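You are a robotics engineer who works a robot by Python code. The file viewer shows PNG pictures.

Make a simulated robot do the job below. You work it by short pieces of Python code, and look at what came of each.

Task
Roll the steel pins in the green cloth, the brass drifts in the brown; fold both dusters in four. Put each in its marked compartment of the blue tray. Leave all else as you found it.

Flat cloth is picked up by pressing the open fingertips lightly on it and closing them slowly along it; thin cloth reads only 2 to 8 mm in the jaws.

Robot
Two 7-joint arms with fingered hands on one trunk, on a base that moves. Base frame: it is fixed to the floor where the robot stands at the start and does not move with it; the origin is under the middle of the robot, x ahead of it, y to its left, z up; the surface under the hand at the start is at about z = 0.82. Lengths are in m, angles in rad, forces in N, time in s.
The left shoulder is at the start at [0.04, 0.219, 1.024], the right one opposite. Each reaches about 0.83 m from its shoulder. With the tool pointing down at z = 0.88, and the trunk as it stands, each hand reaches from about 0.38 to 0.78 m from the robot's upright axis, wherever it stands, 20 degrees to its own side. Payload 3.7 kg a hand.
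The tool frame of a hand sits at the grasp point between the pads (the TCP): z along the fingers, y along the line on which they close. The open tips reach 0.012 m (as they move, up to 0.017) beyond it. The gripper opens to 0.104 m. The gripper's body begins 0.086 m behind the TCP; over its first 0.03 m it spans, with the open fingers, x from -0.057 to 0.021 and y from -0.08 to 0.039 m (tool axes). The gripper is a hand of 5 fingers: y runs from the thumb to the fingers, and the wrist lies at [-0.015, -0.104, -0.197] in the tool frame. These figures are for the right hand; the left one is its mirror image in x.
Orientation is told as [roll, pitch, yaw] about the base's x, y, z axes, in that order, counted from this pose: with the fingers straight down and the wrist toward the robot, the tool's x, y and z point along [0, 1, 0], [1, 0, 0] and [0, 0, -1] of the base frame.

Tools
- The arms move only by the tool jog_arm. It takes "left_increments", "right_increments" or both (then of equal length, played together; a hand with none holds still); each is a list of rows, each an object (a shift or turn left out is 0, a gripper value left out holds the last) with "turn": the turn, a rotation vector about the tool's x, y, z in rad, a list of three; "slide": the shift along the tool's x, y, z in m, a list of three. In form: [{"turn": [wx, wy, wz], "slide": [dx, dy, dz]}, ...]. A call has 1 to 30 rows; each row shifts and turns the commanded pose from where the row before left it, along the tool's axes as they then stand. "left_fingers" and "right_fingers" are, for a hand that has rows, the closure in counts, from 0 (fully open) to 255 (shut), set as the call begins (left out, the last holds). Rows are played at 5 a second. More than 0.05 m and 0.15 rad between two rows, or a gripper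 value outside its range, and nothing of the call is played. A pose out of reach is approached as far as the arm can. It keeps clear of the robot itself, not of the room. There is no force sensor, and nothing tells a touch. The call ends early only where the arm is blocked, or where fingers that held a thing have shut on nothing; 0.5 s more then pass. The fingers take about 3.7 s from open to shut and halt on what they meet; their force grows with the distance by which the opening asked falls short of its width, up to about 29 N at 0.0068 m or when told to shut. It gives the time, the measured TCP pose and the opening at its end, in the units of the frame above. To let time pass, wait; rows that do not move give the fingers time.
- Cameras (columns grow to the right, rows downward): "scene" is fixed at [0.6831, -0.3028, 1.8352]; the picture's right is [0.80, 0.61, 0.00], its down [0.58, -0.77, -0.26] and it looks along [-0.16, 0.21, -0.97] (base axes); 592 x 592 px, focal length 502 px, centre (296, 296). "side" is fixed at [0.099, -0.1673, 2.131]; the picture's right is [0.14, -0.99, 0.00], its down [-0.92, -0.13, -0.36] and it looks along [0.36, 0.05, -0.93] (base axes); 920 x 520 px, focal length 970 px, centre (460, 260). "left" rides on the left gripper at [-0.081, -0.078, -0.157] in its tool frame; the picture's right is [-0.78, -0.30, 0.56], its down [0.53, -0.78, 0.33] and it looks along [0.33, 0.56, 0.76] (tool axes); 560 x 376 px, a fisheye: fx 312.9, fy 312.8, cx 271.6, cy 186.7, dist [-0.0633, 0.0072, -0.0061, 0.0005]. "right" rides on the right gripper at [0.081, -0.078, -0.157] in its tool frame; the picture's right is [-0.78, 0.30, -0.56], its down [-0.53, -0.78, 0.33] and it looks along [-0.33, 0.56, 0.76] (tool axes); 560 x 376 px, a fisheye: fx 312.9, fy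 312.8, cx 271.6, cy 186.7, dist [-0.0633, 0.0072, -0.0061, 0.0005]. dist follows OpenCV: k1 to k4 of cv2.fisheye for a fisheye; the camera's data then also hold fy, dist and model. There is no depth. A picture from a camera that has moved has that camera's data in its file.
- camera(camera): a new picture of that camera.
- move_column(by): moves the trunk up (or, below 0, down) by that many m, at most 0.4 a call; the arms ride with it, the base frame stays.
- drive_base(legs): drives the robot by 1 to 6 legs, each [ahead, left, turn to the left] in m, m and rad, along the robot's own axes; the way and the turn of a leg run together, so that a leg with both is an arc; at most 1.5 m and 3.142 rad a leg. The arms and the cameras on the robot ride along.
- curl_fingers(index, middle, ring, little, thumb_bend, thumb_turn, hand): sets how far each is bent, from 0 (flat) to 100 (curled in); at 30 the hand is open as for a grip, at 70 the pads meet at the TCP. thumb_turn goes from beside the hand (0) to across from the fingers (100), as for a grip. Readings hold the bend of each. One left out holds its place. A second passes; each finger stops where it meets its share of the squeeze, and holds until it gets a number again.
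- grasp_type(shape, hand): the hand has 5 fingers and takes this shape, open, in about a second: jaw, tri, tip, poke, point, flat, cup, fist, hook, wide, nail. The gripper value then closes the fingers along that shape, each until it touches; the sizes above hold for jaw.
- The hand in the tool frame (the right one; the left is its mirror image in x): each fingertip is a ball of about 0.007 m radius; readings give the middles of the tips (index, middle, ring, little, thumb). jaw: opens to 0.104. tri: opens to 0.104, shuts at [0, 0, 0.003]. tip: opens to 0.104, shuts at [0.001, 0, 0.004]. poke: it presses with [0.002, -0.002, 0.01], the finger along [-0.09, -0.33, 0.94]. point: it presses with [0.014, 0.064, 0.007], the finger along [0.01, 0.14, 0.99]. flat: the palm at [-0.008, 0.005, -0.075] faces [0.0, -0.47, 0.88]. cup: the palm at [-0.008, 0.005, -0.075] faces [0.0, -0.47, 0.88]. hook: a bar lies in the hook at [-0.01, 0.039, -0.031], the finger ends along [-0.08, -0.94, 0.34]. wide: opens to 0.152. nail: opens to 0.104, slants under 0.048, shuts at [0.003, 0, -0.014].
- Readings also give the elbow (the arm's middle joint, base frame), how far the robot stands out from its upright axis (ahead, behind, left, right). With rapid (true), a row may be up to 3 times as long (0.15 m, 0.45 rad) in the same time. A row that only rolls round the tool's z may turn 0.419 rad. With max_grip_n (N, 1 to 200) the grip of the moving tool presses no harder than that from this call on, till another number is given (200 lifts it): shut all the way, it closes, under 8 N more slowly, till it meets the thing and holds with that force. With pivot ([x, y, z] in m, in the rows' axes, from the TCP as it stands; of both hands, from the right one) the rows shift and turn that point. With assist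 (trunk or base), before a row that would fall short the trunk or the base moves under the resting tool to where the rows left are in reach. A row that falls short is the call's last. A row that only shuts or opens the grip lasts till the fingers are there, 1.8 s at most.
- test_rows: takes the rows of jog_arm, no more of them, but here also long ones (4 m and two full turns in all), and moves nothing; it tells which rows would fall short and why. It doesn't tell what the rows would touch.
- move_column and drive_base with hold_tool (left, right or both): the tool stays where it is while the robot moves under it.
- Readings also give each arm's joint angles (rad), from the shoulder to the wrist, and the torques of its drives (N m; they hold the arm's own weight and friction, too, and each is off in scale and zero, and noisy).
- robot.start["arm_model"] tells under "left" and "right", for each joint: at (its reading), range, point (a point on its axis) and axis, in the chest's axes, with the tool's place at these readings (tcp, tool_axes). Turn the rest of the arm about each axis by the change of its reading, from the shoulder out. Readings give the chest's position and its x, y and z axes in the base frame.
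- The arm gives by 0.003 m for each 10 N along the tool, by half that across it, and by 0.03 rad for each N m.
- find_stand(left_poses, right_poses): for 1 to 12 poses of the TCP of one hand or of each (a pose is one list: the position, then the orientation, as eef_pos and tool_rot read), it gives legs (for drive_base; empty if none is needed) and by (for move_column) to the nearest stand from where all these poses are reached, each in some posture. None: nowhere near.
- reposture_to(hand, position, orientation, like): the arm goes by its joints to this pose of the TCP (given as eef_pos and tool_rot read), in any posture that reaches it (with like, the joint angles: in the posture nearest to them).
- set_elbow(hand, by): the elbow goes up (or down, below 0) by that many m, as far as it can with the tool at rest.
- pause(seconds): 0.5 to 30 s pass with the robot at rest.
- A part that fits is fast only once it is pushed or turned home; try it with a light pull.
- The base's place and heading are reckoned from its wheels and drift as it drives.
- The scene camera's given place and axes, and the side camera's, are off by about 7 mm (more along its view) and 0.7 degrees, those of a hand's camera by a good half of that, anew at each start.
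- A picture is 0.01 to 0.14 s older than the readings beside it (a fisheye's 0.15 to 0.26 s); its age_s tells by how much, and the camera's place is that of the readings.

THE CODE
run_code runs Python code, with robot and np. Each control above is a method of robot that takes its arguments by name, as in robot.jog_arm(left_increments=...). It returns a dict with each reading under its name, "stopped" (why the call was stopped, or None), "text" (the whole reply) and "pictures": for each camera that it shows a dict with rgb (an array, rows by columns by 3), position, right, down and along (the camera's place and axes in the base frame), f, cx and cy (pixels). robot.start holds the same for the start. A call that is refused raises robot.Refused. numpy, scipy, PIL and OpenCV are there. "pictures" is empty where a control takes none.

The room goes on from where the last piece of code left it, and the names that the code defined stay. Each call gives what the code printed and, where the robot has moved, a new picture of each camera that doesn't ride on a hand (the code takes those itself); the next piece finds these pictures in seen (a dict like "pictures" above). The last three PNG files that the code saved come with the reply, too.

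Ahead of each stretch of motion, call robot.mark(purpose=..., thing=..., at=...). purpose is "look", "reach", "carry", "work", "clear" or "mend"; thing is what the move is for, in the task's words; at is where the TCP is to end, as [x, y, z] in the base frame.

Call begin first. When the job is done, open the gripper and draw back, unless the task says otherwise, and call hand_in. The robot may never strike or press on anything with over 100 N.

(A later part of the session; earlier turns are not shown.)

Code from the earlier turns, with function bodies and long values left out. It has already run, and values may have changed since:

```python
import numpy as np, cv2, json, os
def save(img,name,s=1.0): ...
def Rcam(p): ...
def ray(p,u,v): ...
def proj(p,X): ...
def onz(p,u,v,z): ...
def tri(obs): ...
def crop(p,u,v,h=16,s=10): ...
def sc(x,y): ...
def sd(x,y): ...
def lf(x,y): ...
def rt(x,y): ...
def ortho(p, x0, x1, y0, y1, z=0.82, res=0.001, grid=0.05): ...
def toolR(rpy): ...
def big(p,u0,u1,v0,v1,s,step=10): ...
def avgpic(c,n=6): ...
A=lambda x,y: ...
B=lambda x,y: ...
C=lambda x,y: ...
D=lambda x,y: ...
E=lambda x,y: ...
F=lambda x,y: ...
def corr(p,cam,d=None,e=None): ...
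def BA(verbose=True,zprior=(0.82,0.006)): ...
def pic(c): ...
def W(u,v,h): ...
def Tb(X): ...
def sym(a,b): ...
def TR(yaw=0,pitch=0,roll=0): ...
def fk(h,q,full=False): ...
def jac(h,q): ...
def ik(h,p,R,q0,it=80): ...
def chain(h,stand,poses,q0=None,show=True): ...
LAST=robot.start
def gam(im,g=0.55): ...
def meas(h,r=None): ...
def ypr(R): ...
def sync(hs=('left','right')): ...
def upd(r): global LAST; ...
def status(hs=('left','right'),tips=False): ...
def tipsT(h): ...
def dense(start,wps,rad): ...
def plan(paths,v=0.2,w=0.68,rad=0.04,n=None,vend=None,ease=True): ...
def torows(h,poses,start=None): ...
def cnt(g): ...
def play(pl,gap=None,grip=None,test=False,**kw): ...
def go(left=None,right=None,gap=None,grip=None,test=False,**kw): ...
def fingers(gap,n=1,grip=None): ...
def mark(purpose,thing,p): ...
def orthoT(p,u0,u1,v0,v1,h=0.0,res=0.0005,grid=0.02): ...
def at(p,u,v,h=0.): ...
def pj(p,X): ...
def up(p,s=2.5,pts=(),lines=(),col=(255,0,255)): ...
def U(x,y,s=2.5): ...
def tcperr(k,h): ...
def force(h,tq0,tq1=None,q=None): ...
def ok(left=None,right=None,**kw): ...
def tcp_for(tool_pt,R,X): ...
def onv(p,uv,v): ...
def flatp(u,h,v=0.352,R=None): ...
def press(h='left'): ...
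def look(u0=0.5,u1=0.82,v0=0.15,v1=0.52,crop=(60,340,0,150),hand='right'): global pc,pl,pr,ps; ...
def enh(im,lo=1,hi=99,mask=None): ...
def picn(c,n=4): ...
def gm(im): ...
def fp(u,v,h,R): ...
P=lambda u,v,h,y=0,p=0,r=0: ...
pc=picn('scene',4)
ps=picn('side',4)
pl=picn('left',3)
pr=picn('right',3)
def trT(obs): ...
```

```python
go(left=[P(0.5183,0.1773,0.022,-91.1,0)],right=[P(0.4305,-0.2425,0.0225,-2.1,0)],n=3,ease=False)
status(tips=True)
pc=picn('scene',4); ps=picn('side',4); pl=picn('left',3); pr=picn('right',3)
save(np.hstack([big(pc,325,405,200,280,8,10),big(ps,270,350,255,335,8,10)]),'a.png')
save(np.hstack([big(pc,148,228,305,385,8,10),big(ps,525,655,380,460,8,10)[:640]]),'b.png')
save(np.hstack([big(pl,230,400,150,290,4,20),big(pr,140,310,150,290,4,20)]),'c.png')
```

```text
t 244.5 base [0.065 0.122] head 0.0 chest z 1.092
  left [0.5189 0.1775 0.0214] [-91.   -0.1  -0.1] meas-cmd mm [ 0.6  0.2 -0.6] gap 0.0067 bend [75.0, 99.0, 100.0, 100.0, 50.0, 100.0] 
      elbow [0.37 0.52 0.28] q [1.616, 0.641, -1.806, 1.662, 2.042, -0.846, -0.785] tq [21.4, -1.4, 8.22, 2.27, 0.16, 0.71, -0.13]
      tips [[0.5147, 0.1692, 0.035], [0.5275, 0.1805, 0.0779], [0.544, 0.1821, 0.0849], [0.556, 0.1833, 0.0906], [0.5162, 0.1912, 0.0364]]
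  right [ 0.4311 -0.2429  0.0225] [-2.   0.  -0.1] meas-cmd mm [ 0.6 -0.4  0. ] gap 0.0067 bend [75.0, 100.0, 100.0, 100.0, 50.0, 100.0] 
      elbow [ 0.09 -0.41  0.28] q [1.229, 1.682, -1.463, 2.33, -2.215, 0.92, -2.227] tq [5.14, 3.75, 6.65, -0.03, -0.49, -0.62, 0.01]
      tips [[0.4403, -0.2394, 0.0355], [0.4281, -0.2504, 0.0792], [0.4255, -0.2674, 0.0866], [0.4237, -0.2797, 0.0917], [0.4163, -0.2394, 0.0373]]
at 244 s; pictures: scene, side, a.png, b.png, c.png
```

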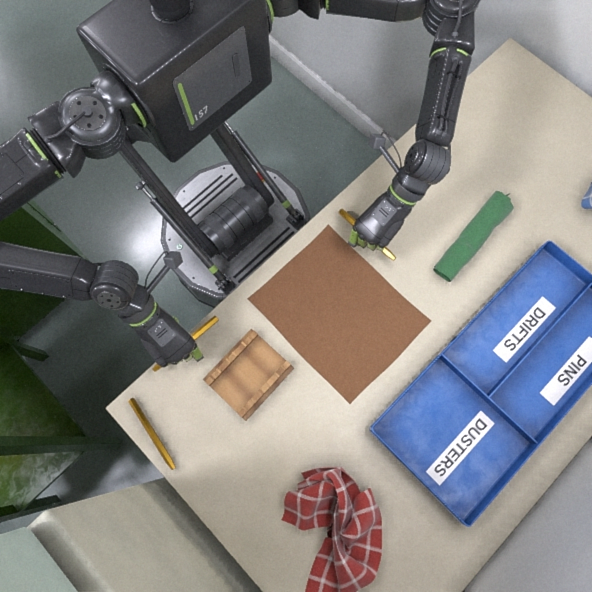

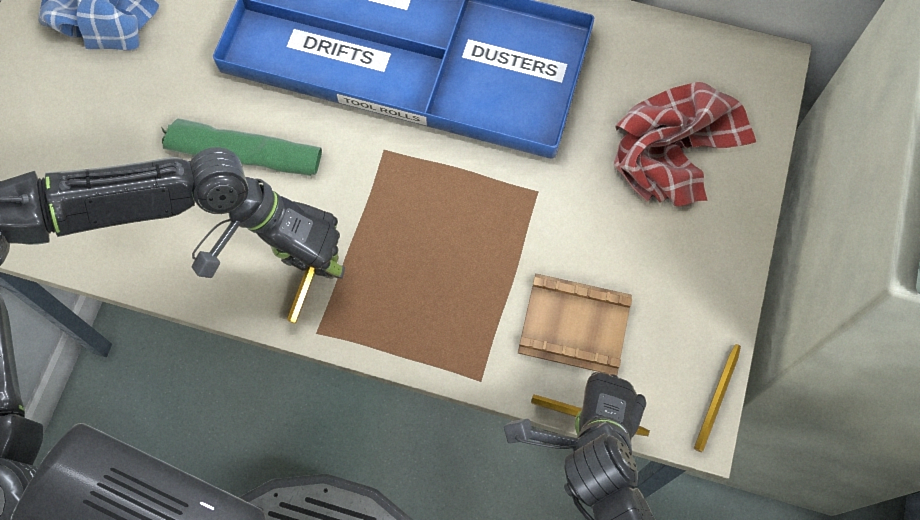

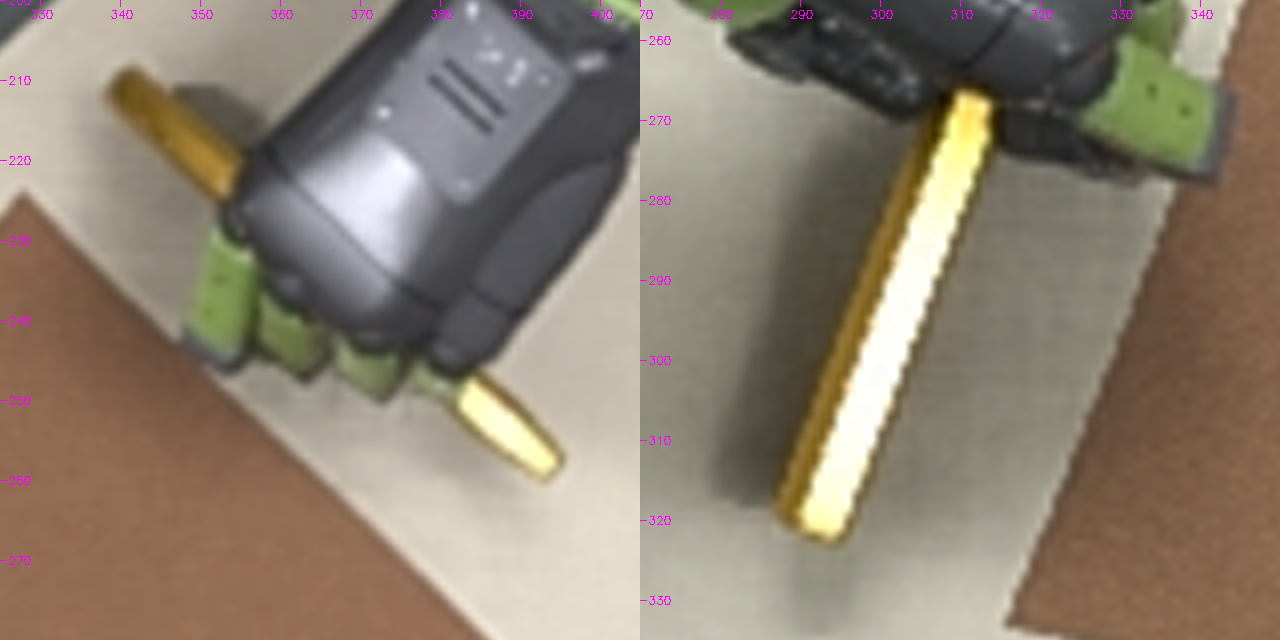

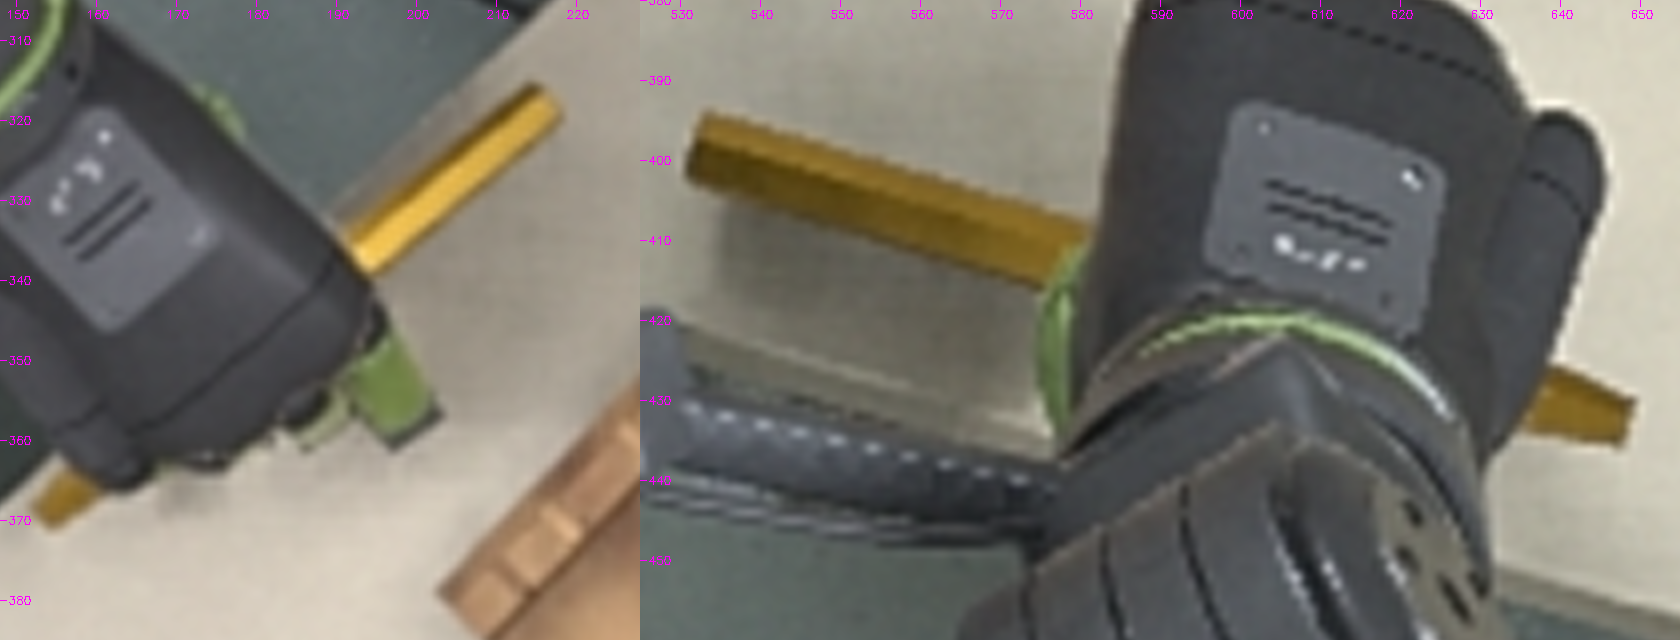

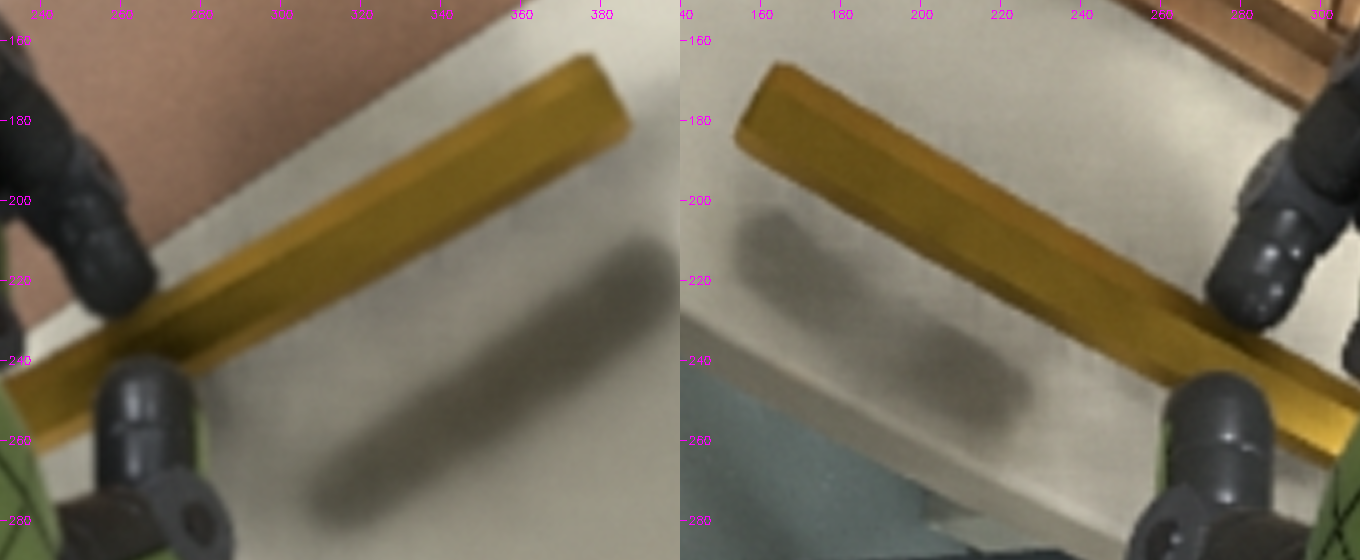

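```python
mark('carry','brass drifts',(0.554,0.0305,0.0005))
L1=[P(0.519,0.185,0.03,-88),P(0.525,0.225,0.03,-52)]
R1=[P(0.432,-0.236,0.05,-2),P(0.478,-0.12,0.056,-1),P(0.548,0.015,0.04,-0.5),P(0.554,0.0305,0.018,-0.5),P(0.554,0.0305,0.0005,-0.5)]
g,t=ok(left=L1,right=R1,v=0.10); print(g)
if g: go(left=L1,right=R1,v=0.10,vend=0.025,rad=0.03)
status(tips=True)
pl=pic('left'); pr=pic('right')
save(np.hstack([pl['rgb'],pr['rgb']]),'c.png',1.4)
save(np.hstack([orthoT(pr,0.42,0.60,-0.08,0.17,h=0.0065,res=0.0003,grid=0.01)]),'b.png')
```

```text
True
t 248.8 base [0.065 0.122] head 0.0 chest z 1.089
  left [0.5256 0.2267 0.029 ] [-52.1   0.   -0.1] meas-cmd mm [ 0.6  1.7 -1. ] gap 0.0055 bend [75.0, 99.0, 100.0, 100.0, 50.0, 100.0] 
      elbow [0.33 0.55 0.33] q [1.881, 0.782, -2.107, 1.962, 1.445, -0.574, 0.339] tq [18.38, -2.71, 7.6, 1.86, -0.37, 1.13, -0.14]
      tips [[0.5279, 0.2175, 0.0417], [0.5305, 0.2344, 0.0855], [0.5423, 0.246, 0.0926], [0.5509, 0.2544, 0.0983], [0.5148, 0.2357, 0.0427]]
  right [0.5551 0.0313 0.0009] [-0.7  0.  -0.1] meas-cmd mm [1.1 0.8 0.4] gap 0.006 bend [75.0, 100.0, 100.0, 100.0, 50.0, 100.0] 
      elbow [ 0.36 -0.26  0.2 ] q [1.306, 0.616, -1.491, 1.965, -2.433, 1.45, -1.758] tq [14.57, 1.55, 6.89, 0.8, -0.72, -0.11, 0.0]
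      tips [[0.5642, 0.0351, 0.0139], [0.5523, 0.0238, 0.0576], [0.5501, 0.0067, 0.065], [0.5486, -0.0056, 0.0701], [0.5403, 0.0335, 0.0153]]
at 249 s; pictures: scene, side, c.png, b.png
```

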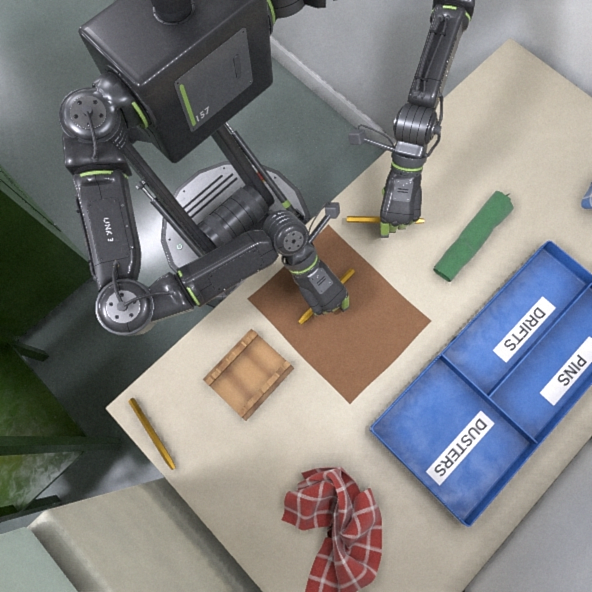

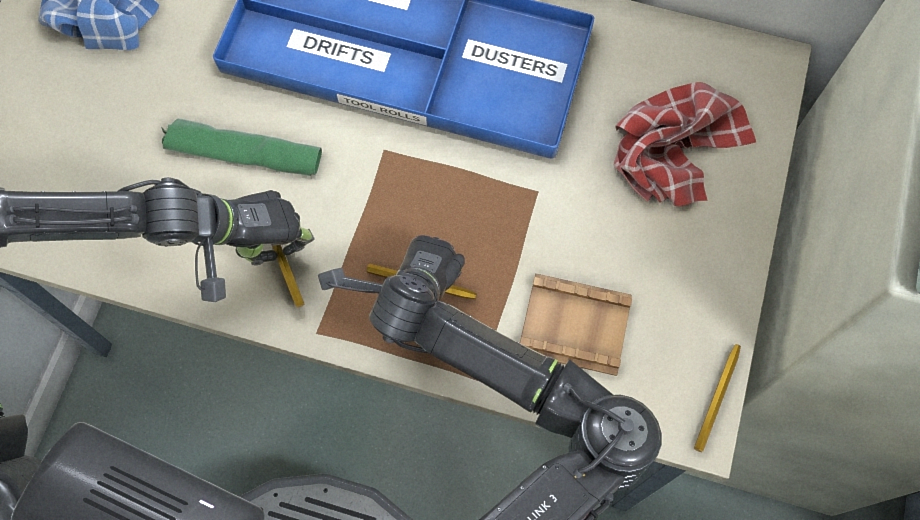

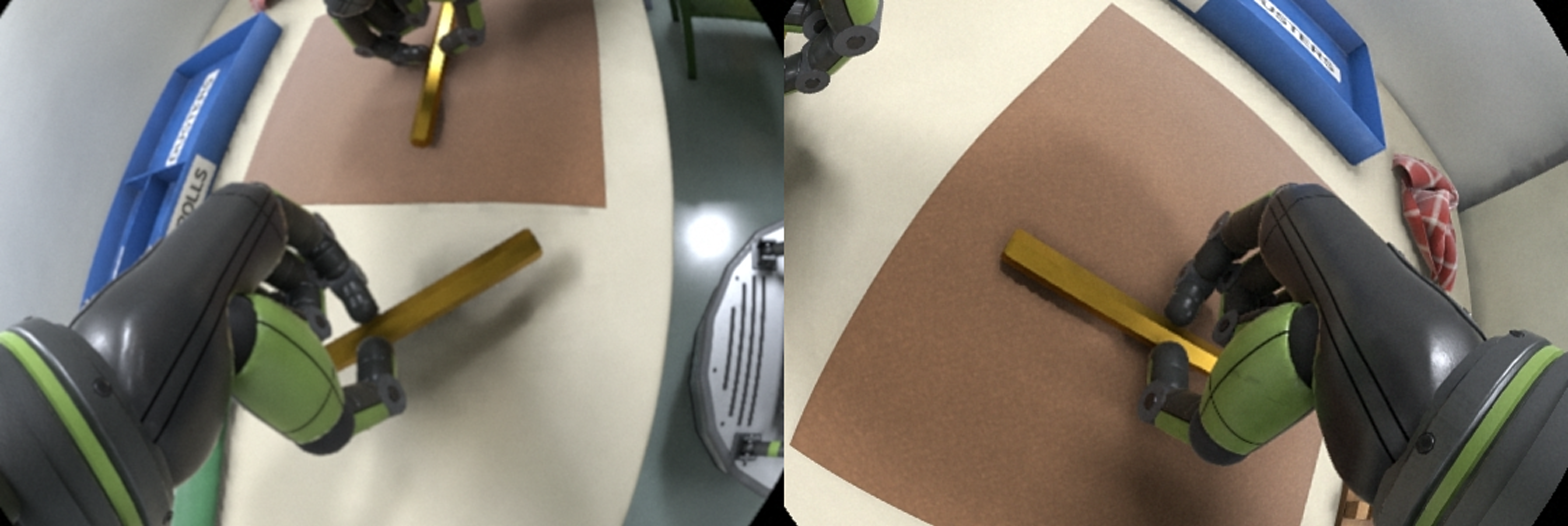

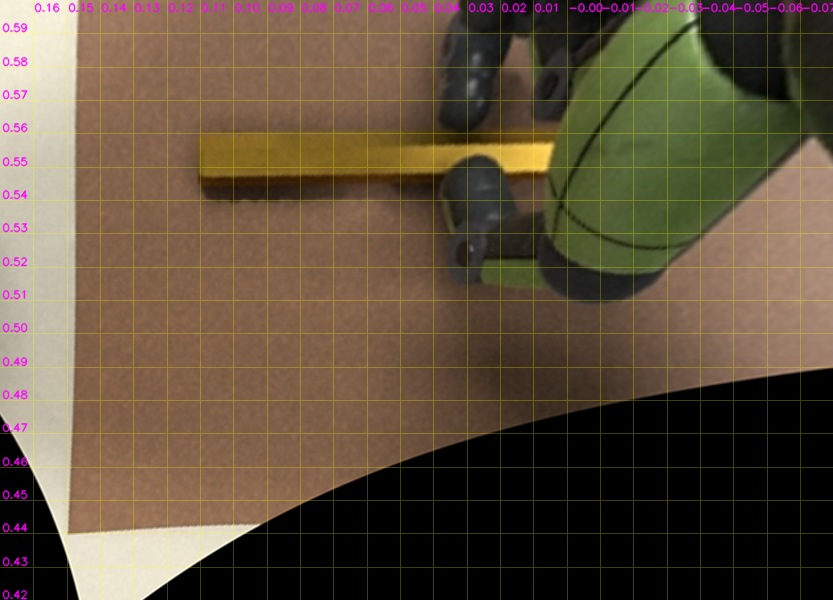

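```python
mark('clear','brass drifts',(0.554,0.0305,0.03))
fingers({'right':0.024},n=1)
mark('carry','brass drifts',(0.5212,0.0258,0.012))
R1=[P(0.554,0.030,0.035,-0.5),P(0.545,-0.10,0.075,-25),P(0.52,-0.27,0.075,-65),P(0.4985,-0.4076,0.045,-98.6),P(0.4985,-0.4076,0.02,-98.6)]
L1=[P(0.526,0.215,0.03,-42),P(0.515,0.13,0.03,-15),P(0.519,0.0258,0.028,-0.4),P(0.5205,0.0258,0.014,-0.4)]
g,t=ok(left=L1,right=R1,v=0.16); print(g)
pl_=plan({'left':L1,'right':R1},v=0.16,rad=0.03)
for a,b in zip(pl_['left'],pl_['right']): print(np.round(a[0],3),np.round(b[0],3))
```

```text
True
[0.525 0.221 0.03 ] [0.554 0.03  0.016]
[0.525 0.215 0.03 ] [0.553 0.016 0.038]
[0.525 0.205 0.03 ] [ 0.551 -0.013  0.048]
[0.523 0.196 0.03 ] [ 0.549 -0.042  0.057]
[0.522 0.184 0.03 ] [ 0.547 -0.071  0.066]
[0.52  0.172 0.03 ] [ 0.544 -0.1    0.073]
[0.519 0.159 0.03 ] [ 0.541 -0.13   0.075]
[0.517 0.146 0.03 ] [ 0.536 -0.16   0.075]
[0.516 0.134 0.03 ] [ 0.532 -0.19   0.075]
[0.516 0.119 0.03 ] [ 0.527 -0.221  0.075]
[0.516 0.102 0.029] [ 0.523 -0.251  0.075]
[0.517 0.086 0.029] [ 0.518 -0.281  0.072]
[0.517 0.07  0.029] [ 0.514 -0.31   0.066]
[0.518 0.054 0.029] [ 0.509 -0.339  0.06 ]
[0.519 0.04  0.028] [ 0.505 -0.369  0.053]
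[0.519 0.03  0.025] [ 0.5   -0.395  0.046]
[0.52  0.026 0.019] [ 0.498 -0.408  0.032]
[0.52  0.026 0.014] [ 0.498 -0.408  0.02 ]
at 251 s; pictures: scene, side
```

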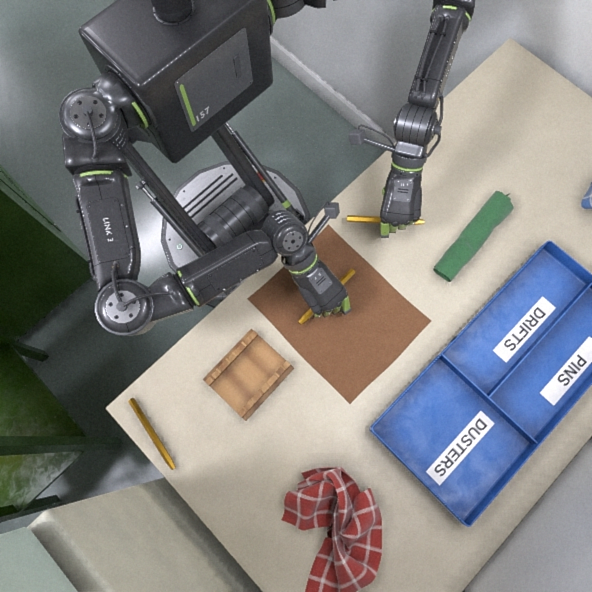

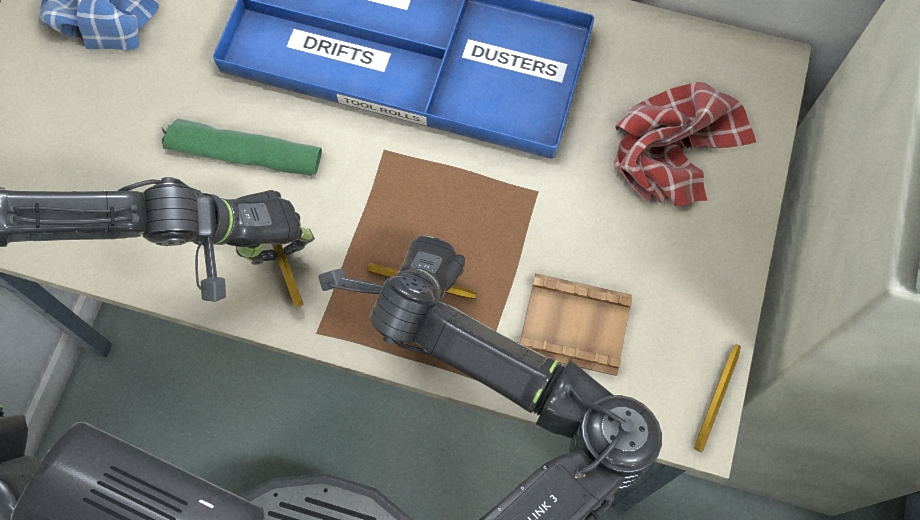

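```python
go(left=L1,right=R1,v=0.16,rad=0.03)
status(tips=True)
pl=pic('left'); pr=pic('right')
save(np.hstack([pl['rgb'],pr['rgb']]),'c.png',1.4)
save(np.hstack([orthoT(pl,0.43,0.59,-0.10,0.06,h=0.0065,res=0.0003,grid=0.01),orthoT(pl,0.43,0.59,-0.10,0.06,h=0.0195,res=0.0003,grid=0.01)]),'b.png')
save(orthoT(pr,0.41,0.61,-0.46,-0.36,h=0.006,res=0.0003,grid=0.01),'a.png')
```

```text
t 255.5 base [0.065 0.122] head 0.0 chest z 1.089
  left [0.5212 0.026  0.0136] [-0.8  0.  -0.2] meas-cmd mm [ 0.7  0.2 -0.4] gap 0.0055 bend [75.0, 99.0, 100.0, 100.0, 50.0, 100.0] 
      elbow [0.42 0.32 0.3 ] q [1.703, 0.003, -1.89, 1.688, 1.005, -1.342, 1.827] tq [20.58, 0.65, 6.85, 1.8, -1.03, -0.05, 0.0]
      tips [[0.5298, 0.0221, 0.0263], [0.5183, 0.0348, 0.0701], [0.5166, 0.0512, 0.0771], [0.5154, 0.0632, 0.0828], [0.5071, 0.0242, 0.0274]]
  right [ 0.4992 -0.4081  0.0209] [-98.6   0.1   0. ] meas-cmd mm [ 0.7 -0.5  0.9] gap 0.0238 bend [71.0, 93.0, 95.0, 96.0, 50.0, 100.0] 
      elbow [ 0.22 -0.39  0.24] q [1.264, 1.237, -1.333, 1.623, -2.244, 1.836, -1.11] tq [11.15, 3.88, 6.63, -0.03, -0.65, 0.31, 0.02]
      tips [[0.4976, -0.4276, 0.0336], [0.4903, -0.4023, 0.0675], [0.4756, -0.3979, 0.0773], [0.4647, -0.3947, 0.0828], [0.5053, -0.3883, 0.0364]]
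at 256 s; pictures: scene, side, c.png, b.png, a.png
```

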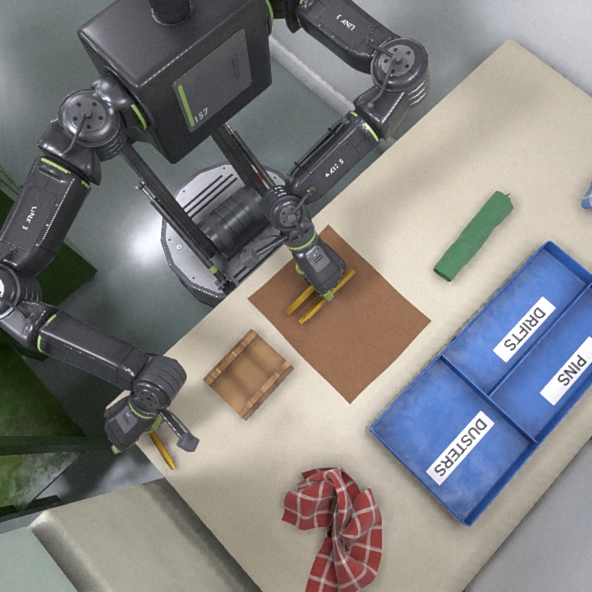

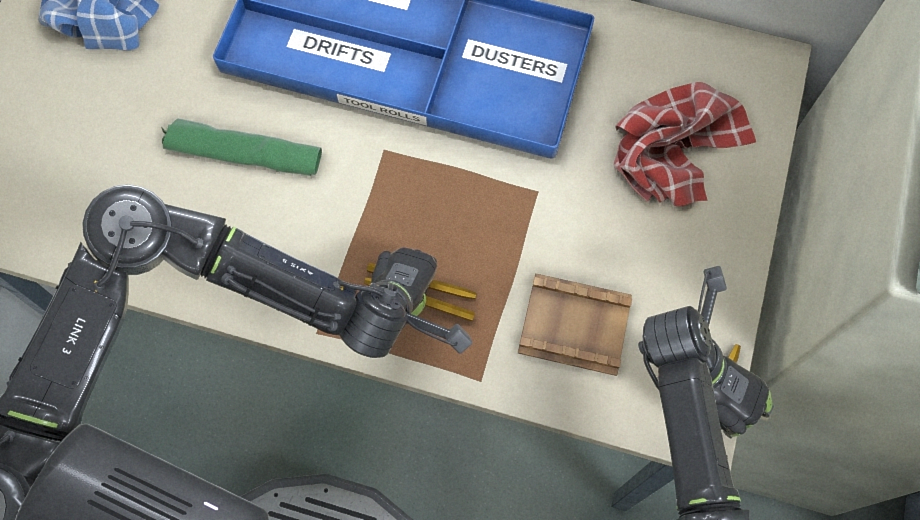

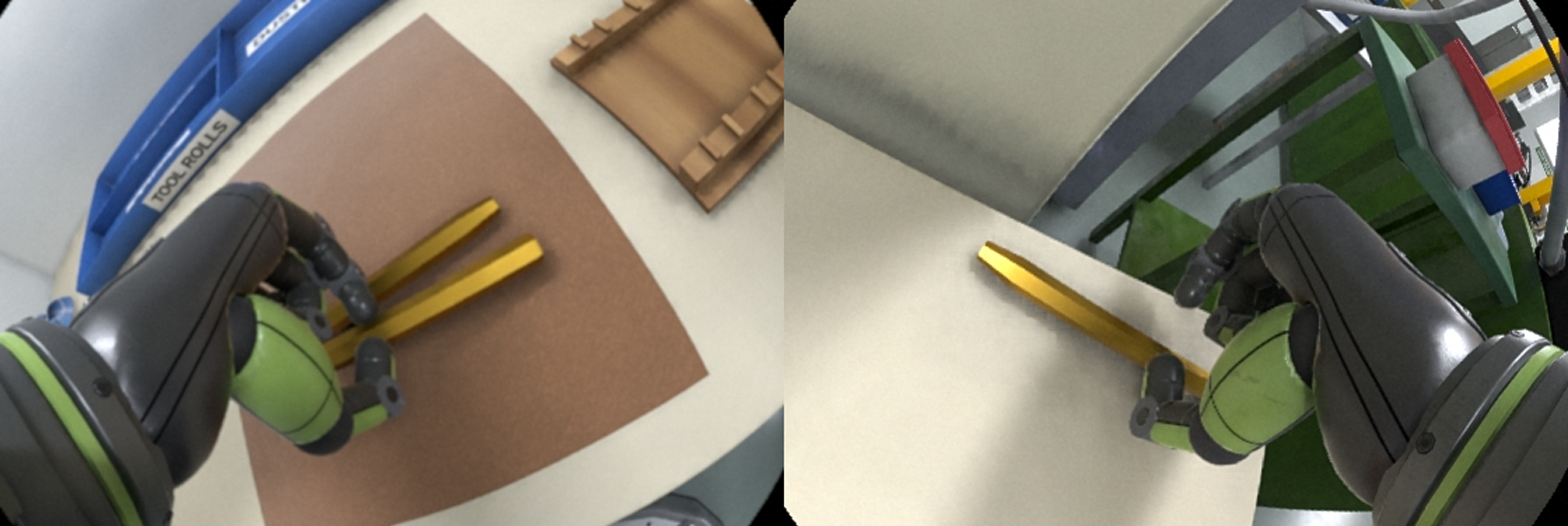

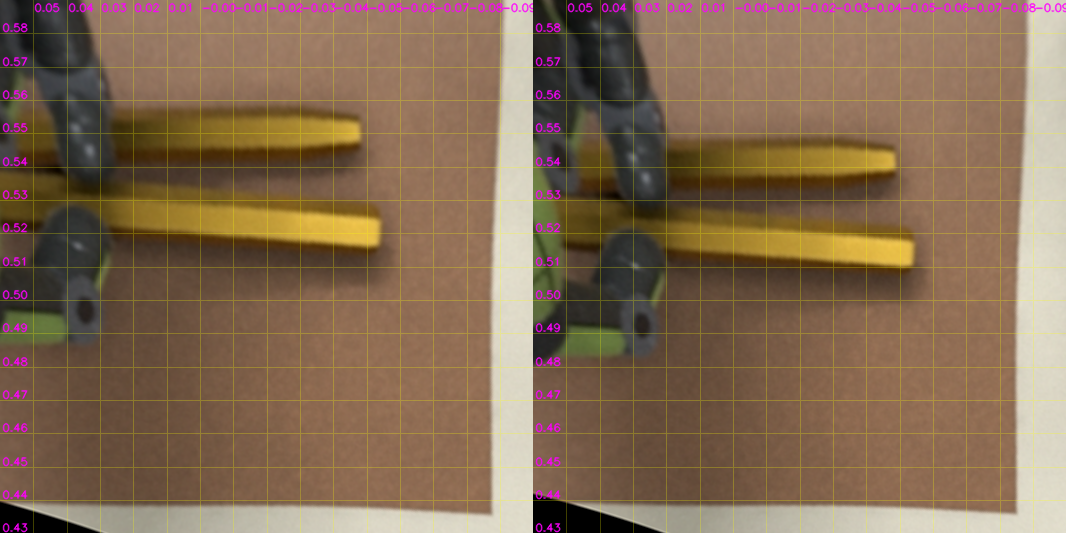

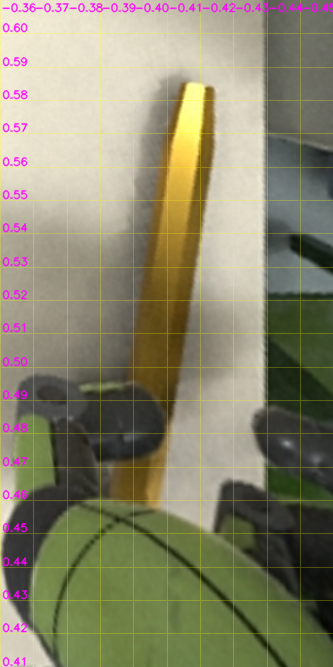

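```python
tqR=np.array(LAST['right_joint torques'])
go(left=[P(0.5172,0.029,0.006,0.8),P(0.517,0.0295,0.0003,1.0)],right=[P(0.496,-0.405,0.004,-99),P(0.496,-0.405,-0.0095,-99)],v=0.04,vend=0.025)
status(tips=True); print(np.round(force('right',tqR),1))
pl=pic('left'); pr=pic('right')
save(np.hstack([pl['rgb'][130:330,170:420],pr['rgb'][130:330,120:370]]),'c.png',2.8)
save(np.hstack([orthoT(pl,0.43,0.59,-0.10,0.06,h=0.0065,res=0.0003,grid=0.01)]),'b.png')
```

```text
t 256.8 base [0.065 0.122] head 0.0 chest z 1.089
  left [0.517  0.0299 0.0018] [ 1.1 -0.1 -0.2] meas-cmd mm [0.  0.4 1.5] gap 0.0058 bend [75.0, 99.0, 100.0, 100.0, 50.0, 100.0] 
      elbow [0.42 0.32 0.3 ] q [1.679, -0.005, -1.906, 1.688, 0.984, -1.36, 1.869] tq [17.95, -1.12, 6.26, 2.08, -0.64, -0.05, -0.24]
      tips [[0.5258, 0.0262, 0.0145], [0.5137, 0.0386, 0.0583], [0.5115, 0.055, 0.0653], [0.5099, 0.0669, 0.0709], [0.5029, 0.0276, 0.0156]]
  right [ 0.496  -0.4061 -0.0051] [-99.3   0.    0.2] meas-cmd mm [-0.  -1.1  4.4] gap 0.0245 bend [72.0, 93.0, 95.0, 96.0, 50.0, 100.0] 
      elbow [ 0.22 -0.39  0.23] q [1.211, 1.227, -1.351, 1.611, -2.255, 1.785, -1.059] tq [8.35, 2.89, 4.71, -0.3, -0.03, -0.26, -0.08]
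      tips [[0.4948, -0.4251, 0.0095], [0.4871, -0.4001, 0.0415], [0.4724, -0.3955, 0.0512], [0.4615, -0.3922, 0.0567], [0.5023, -0.3864, 0.0104]]
[-1.3  0.5  8. ]
at 257 s; pictures: scene, side, c.png, b.png
```

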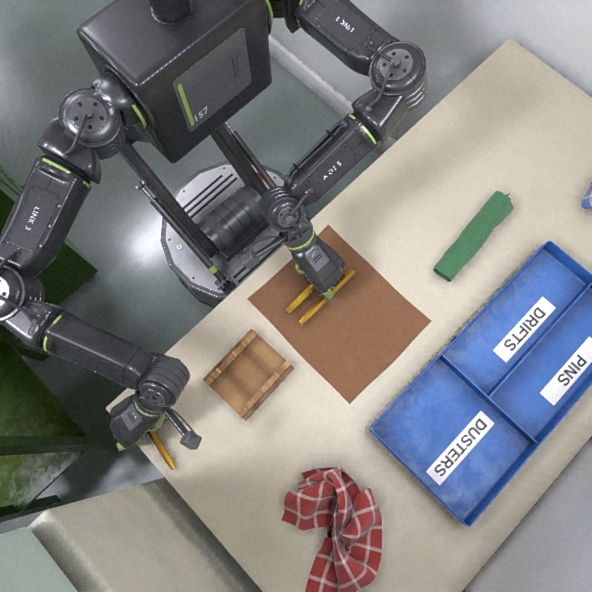

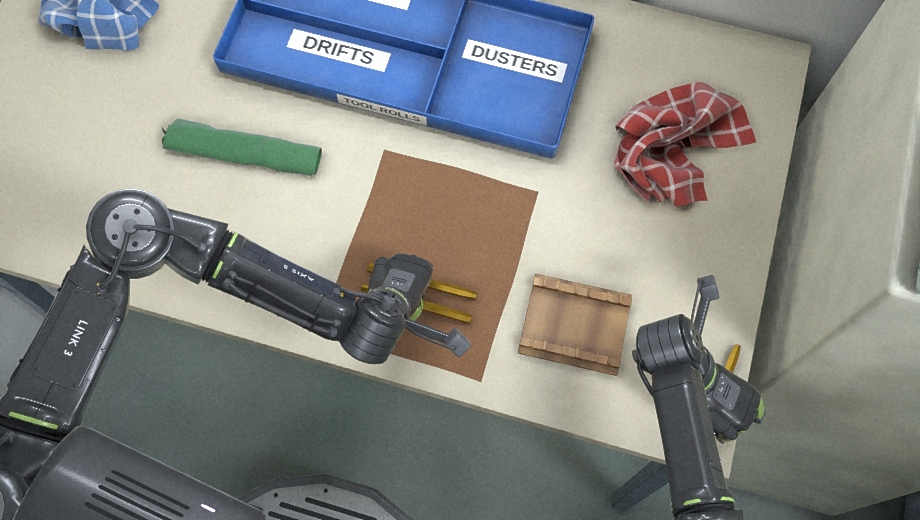

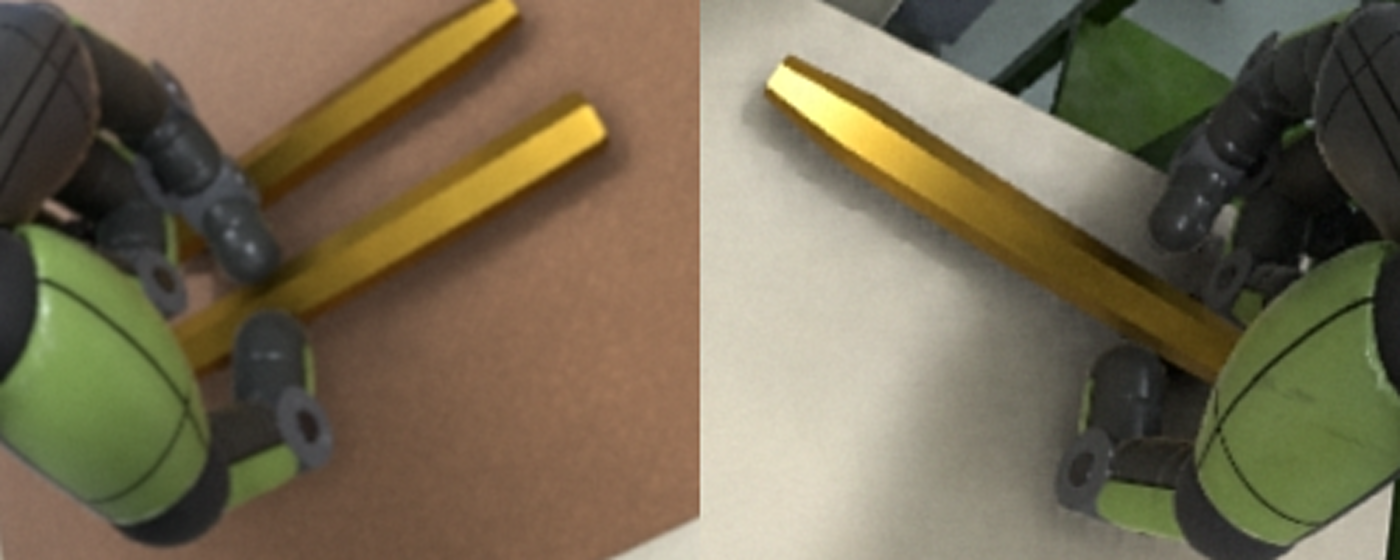

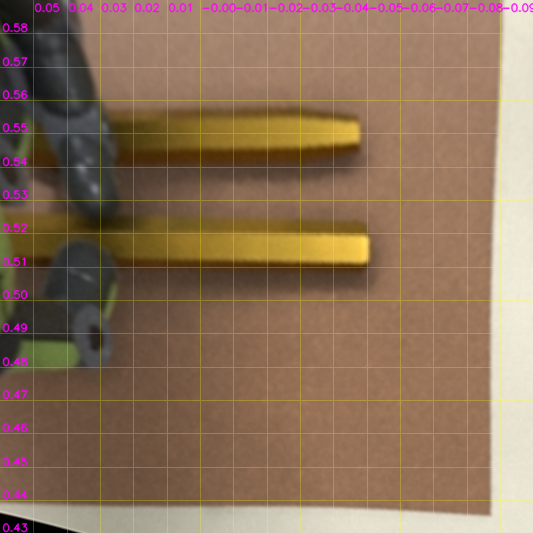

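```python
fingers({'left':0.018,'right':0.0},n=1,grip=5)
status(tips=True)
mark('carry','brass drifts',(0.496,-0.405,0.0225))
go(left=[P(0.517,0.0295,0.032,1.0)],right=[P(0.496,-0.405,0.0225,-99)],n=6,ease=False)
status(tips=True)
pc=picn('scene',3); ps=picn('side',3); pl=pic('left'); pr=pic('right')
save(np.hstack([big(pc,120,200,400,480,8,10),big(ps,690,770,320,400,8,10)]),'a.png')
save(big(pr,120,330,150,300,4,20),'c.png')
```

```text
t 258.7 base [0.065 0.122] head 0.0 chest z 1.089
  left [0.5173 0.0299 0.0004] [1.1 0.2 0. ] meas-cmd mm [0.3 0.4 0.1] gap 0.0197 bend [72.0, 93.0, 95.0, 96.0, 50.0, 100.0] 
      elbow [0.42 0.32 0.3 ] q [1.677, -0.005, -1.906, 1.686, 0.988, -1.36, 1.868] tq [20.78, -0.19, 6.73, 1.65, -0.89, -0.17, -0.02]
      tips [[0.5348, 0.028, 0.0133], [0.5139, 0.0389, 0.0479], [0.5095, 0.055, 0.0564], [0.5086, 0.0661, 0.0623], [0.4997, 0.0278, 0.0156]]
  right [ 0.497  -0.4066 -0.0054] [-99.2   0.    0.3] meas-cmd mm [ 1.  -1.6  4.1] gap 0.0113 bend [75.0, 96.0, 98.0, 99.0, 50.0, 100.0] 
      elbow [ 0.22 -0.39  0.23] q [1.211, 1.227, -1.349, 1.613, -2.257, 1.785, -1.059] tq [8.21, 3.71, 4.73, 0.58, 0.54, 0.04, -0.16]
      tips [[0.4993, -0.417, 0.0091], [0.4883, -0.4011, 0.0467], [0.4722, -0.395, 0.0544], [0.4624, -0.3934, 0.0608], [0.5013, -0.392, 0.0108]]
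t 261.1 base [0.065 0.122] head 0.0 chest z 1.090
  left [0.5175 0.0297 0.032 ] [1.1 0.2 0. ] meas-cmd mm [0.5 0.2 0. ] gap 0.0197 bend [72.0, 93.0, 95.0, 96.0, 50.0, 100.0] 
      elbow [0.42 0.33 0.32] q [1.735, 0.01, -1.861, 1.709, 1.047, -1.386, 1.838] tq [19.57, -0.01, 6.18, 2.18, -0.89, 0.01, -0.13]
      tips [[0.535, 0.0277, 0.0449], [0.5141, 0.0386, 0.0795], [0.5097, 0.0547, 0.088], [0.5089, 0.0658, 0.0939], [0.4999, 0.0275, 0.0472]]
  right [ 0.496  -0.4047  0.0225] [-99.    0.2  -0.1] meas-cmd mm [-0.   0.3  0. ] gap 0.0065 bend [75.0, 100.0, 100.0, 100.0, 50.0, 100.0] 
      elbow [ 0.22 -0.39  0.24] q [1.257, 1.239, -1.325, 1.639, -2.239, 1.852, -1.094] tq [11.11, 5.04, 6.95, 0.33, -0.76, 0.45, 0.1]
      tips [[0.4987, -0.4146, 0.0353], [0.4894, -0.4012, 0.0796], [0.4724, -0.3961, 0.0866], [0.4608, -0.3938, 0.0917], [0.5006, -0.3917, 0.0371]]
at 261 s; pictures: scene, side, a.png, c.png
```

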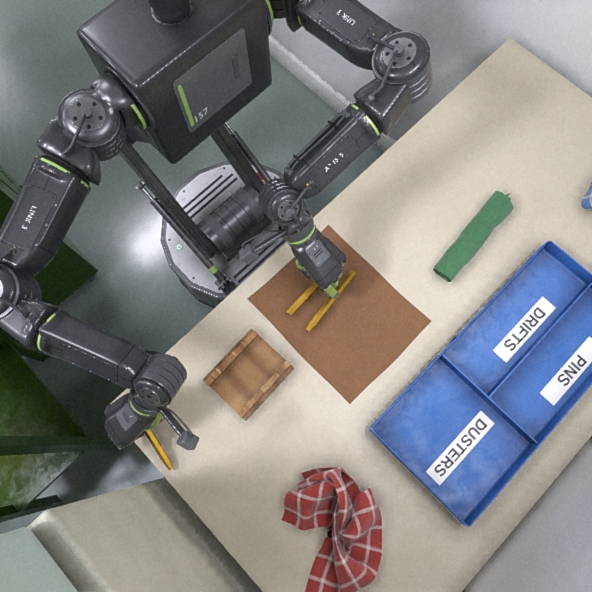

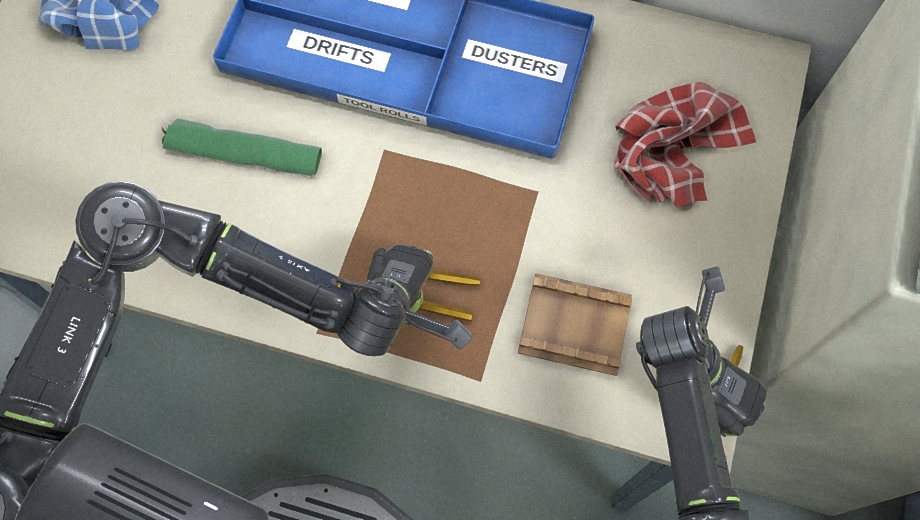

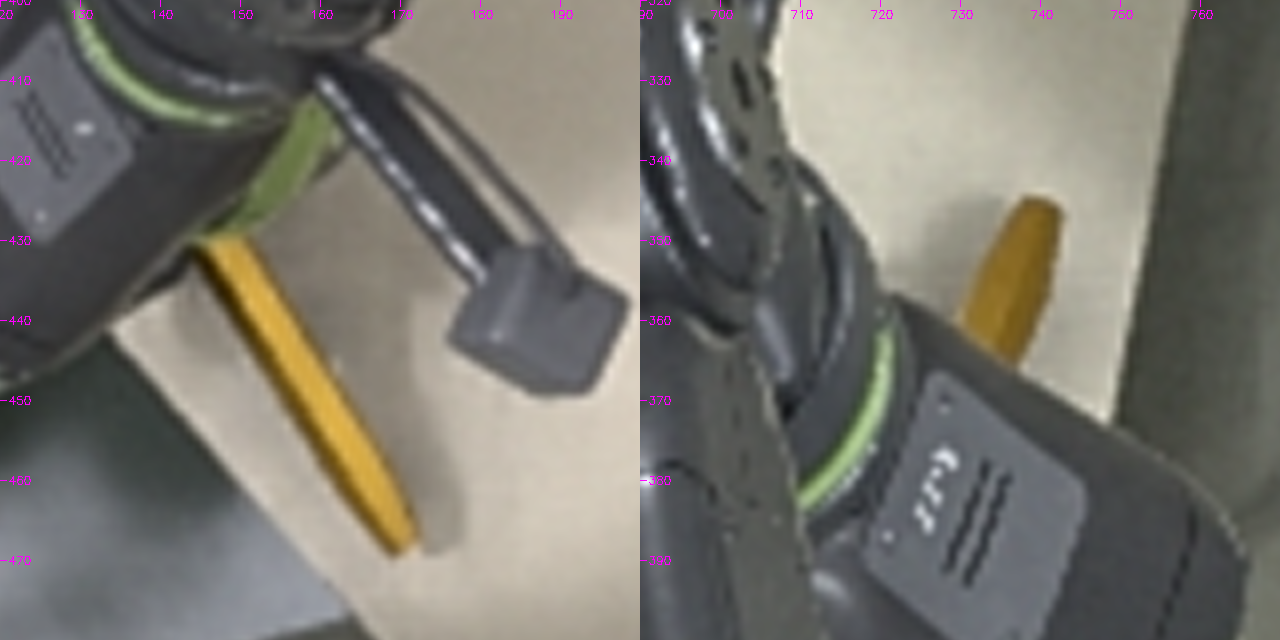

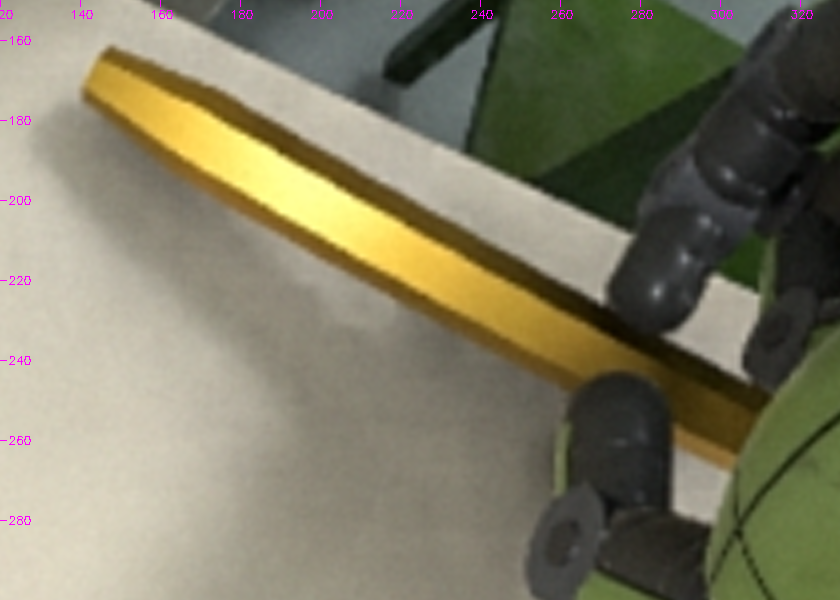

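```python
save(np.hstack([orthoT(p,0.43,0.63,-0.10,0.16,h=0.0065,res=0.0005,grid=0.01) for p in (pl,pc,ps)]),'b.png')
save(pl['rgb'],'c.png',2)
print('B tip',trT([(pc,(171,468.5)),(pr,(144,167))]),trT([(ps,(740.3,345.3)),(pr,(144,167))]))
```

```text
B tip [ 0.5828 -0.4254  0.0037] [ 0.5832 -0.4216  0.015 ]
at 261 s; pictures: b.png, c.png
```

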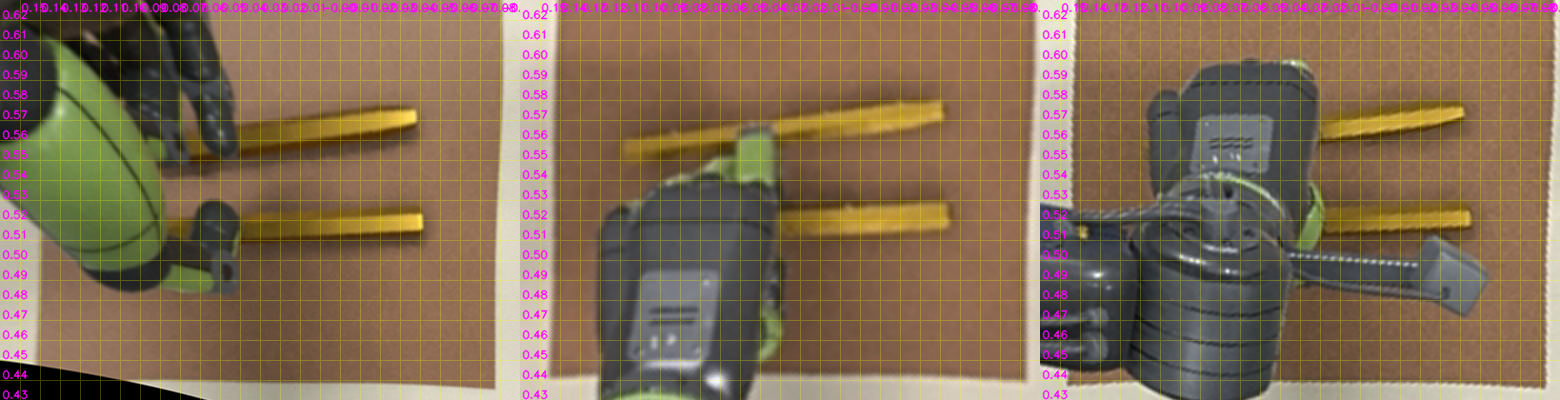

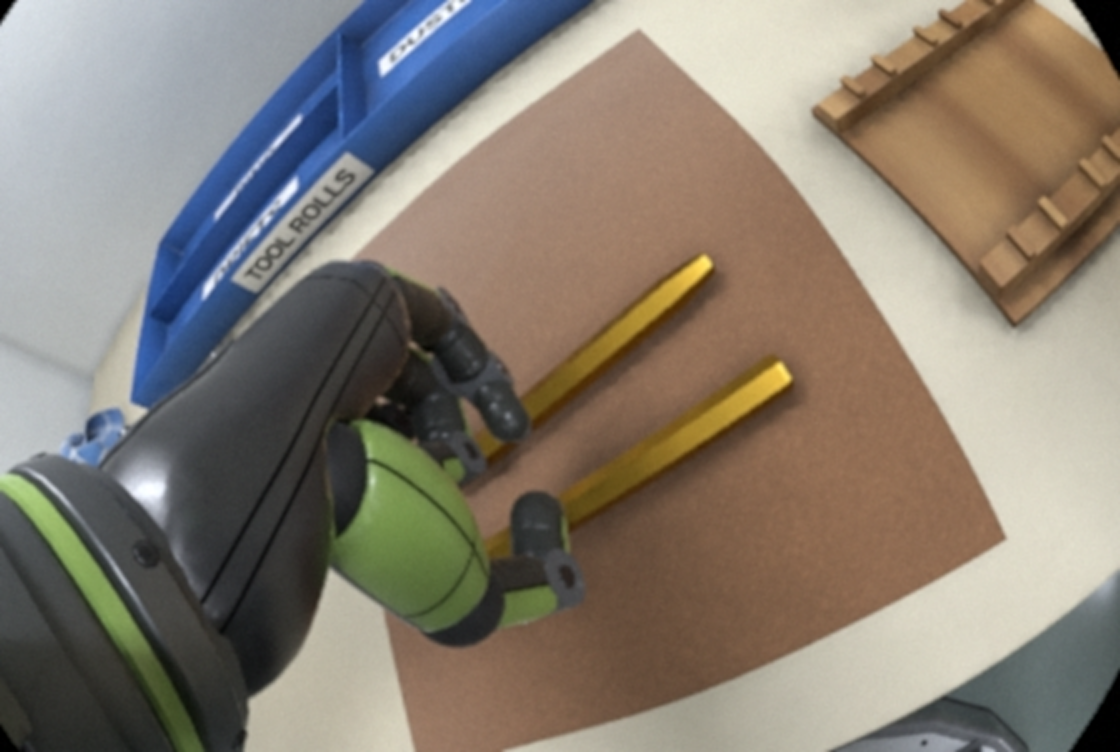

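```python
mark('carry','brass drifts',(0.543,0.021,0.028))
L1=[P(0.517,0.04,0.045,0),P(0.51,0.15,0.06,-15),P(0.50,0.235,0.06,-30)]
R1=[P(0.497,-0.40,0.055,-97),P(0.52,-0.27,0.065,-62),P(0.54,-0.10,0.06,-18),P(0.542,0.012,0.045,2),P(0.542,0.021,0.028,3)]
g,t=ok(left=L1,right=R1,v=0.11); print(g)
if g: go(left=L1,right=R1,v=0.11,vend=0.04,rad=0.03)
status(tips=True)
pc=pic('scene'); ps=pic('side'); pl=pic('left'); pr=pic('right')
save(np.hstack([pl['rgb'],pr['rgb']]),'c.png',1.4)
save(np.hstack([orthoT(pr,0.48,0.62,-0.02,0.16,h=0.0065,res=0.0003,grid=0.01),orthoT(pr,0.48,0.62,-0.02,0.16,h=0.035,res=0.0003,grid=0.01)]),'b.png')
```

```text
True
t 266.5 base [0.065 0.122] head 0.0 chest z 1.090
  left [0.5005 0.2361 0.0593] [-30.1   0.1   0. ] meas-cmd mm [ 0.5  1.1 -0.7] gap 0.0197 bend [72.0, 93.0, 95.0, 96.0, 50.0, 100.0] 
      elbow [0.32 0.57 0.33] q [1.883, 0.846, -1.979, 2.183, 1.084, -0.897, 1.021] tq [15.8, -3.18, 6.88, 1.61, -0.75, 0.56, -0.18]
      tips [[0.5144, 0.2254, 0.0723], [0.5021, 0.2456, 0.1068], [0.5067, 0.2616, 0.1153], [0.5117, 0.2716, 0.1212], [0.4843, 0.2434, 0.0744]]
  right [0.5424 0.0208 0.0276] [ 2.8  0.1 -0.1] meas-cmd mm [ 0.4 -0.2 -0.4] gap 0.0055 bend [75.0, 100.0, 100.0, 100.0, 50.0, 100.0] 
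      elbow [ 0.35 -0.28  0.21] q [1.346, 0.681, -1.459, 2.046, -2.365, 1.454, -1.82] tq [15.26, 1.32, 7.58, 0.65, -0.78, -0.33, -0.01]
      tips [[0.5508, 0.0256, 0.0404], [0.5402, 0.0136, 0.0847], [0.5387, -0.0041, 0.0917], [0.5387, -0.0159, 0.0968], [0.5286, 0.0222, 0.0411]]
at 267 s; pictures: scene, side, c.png, b.png
```

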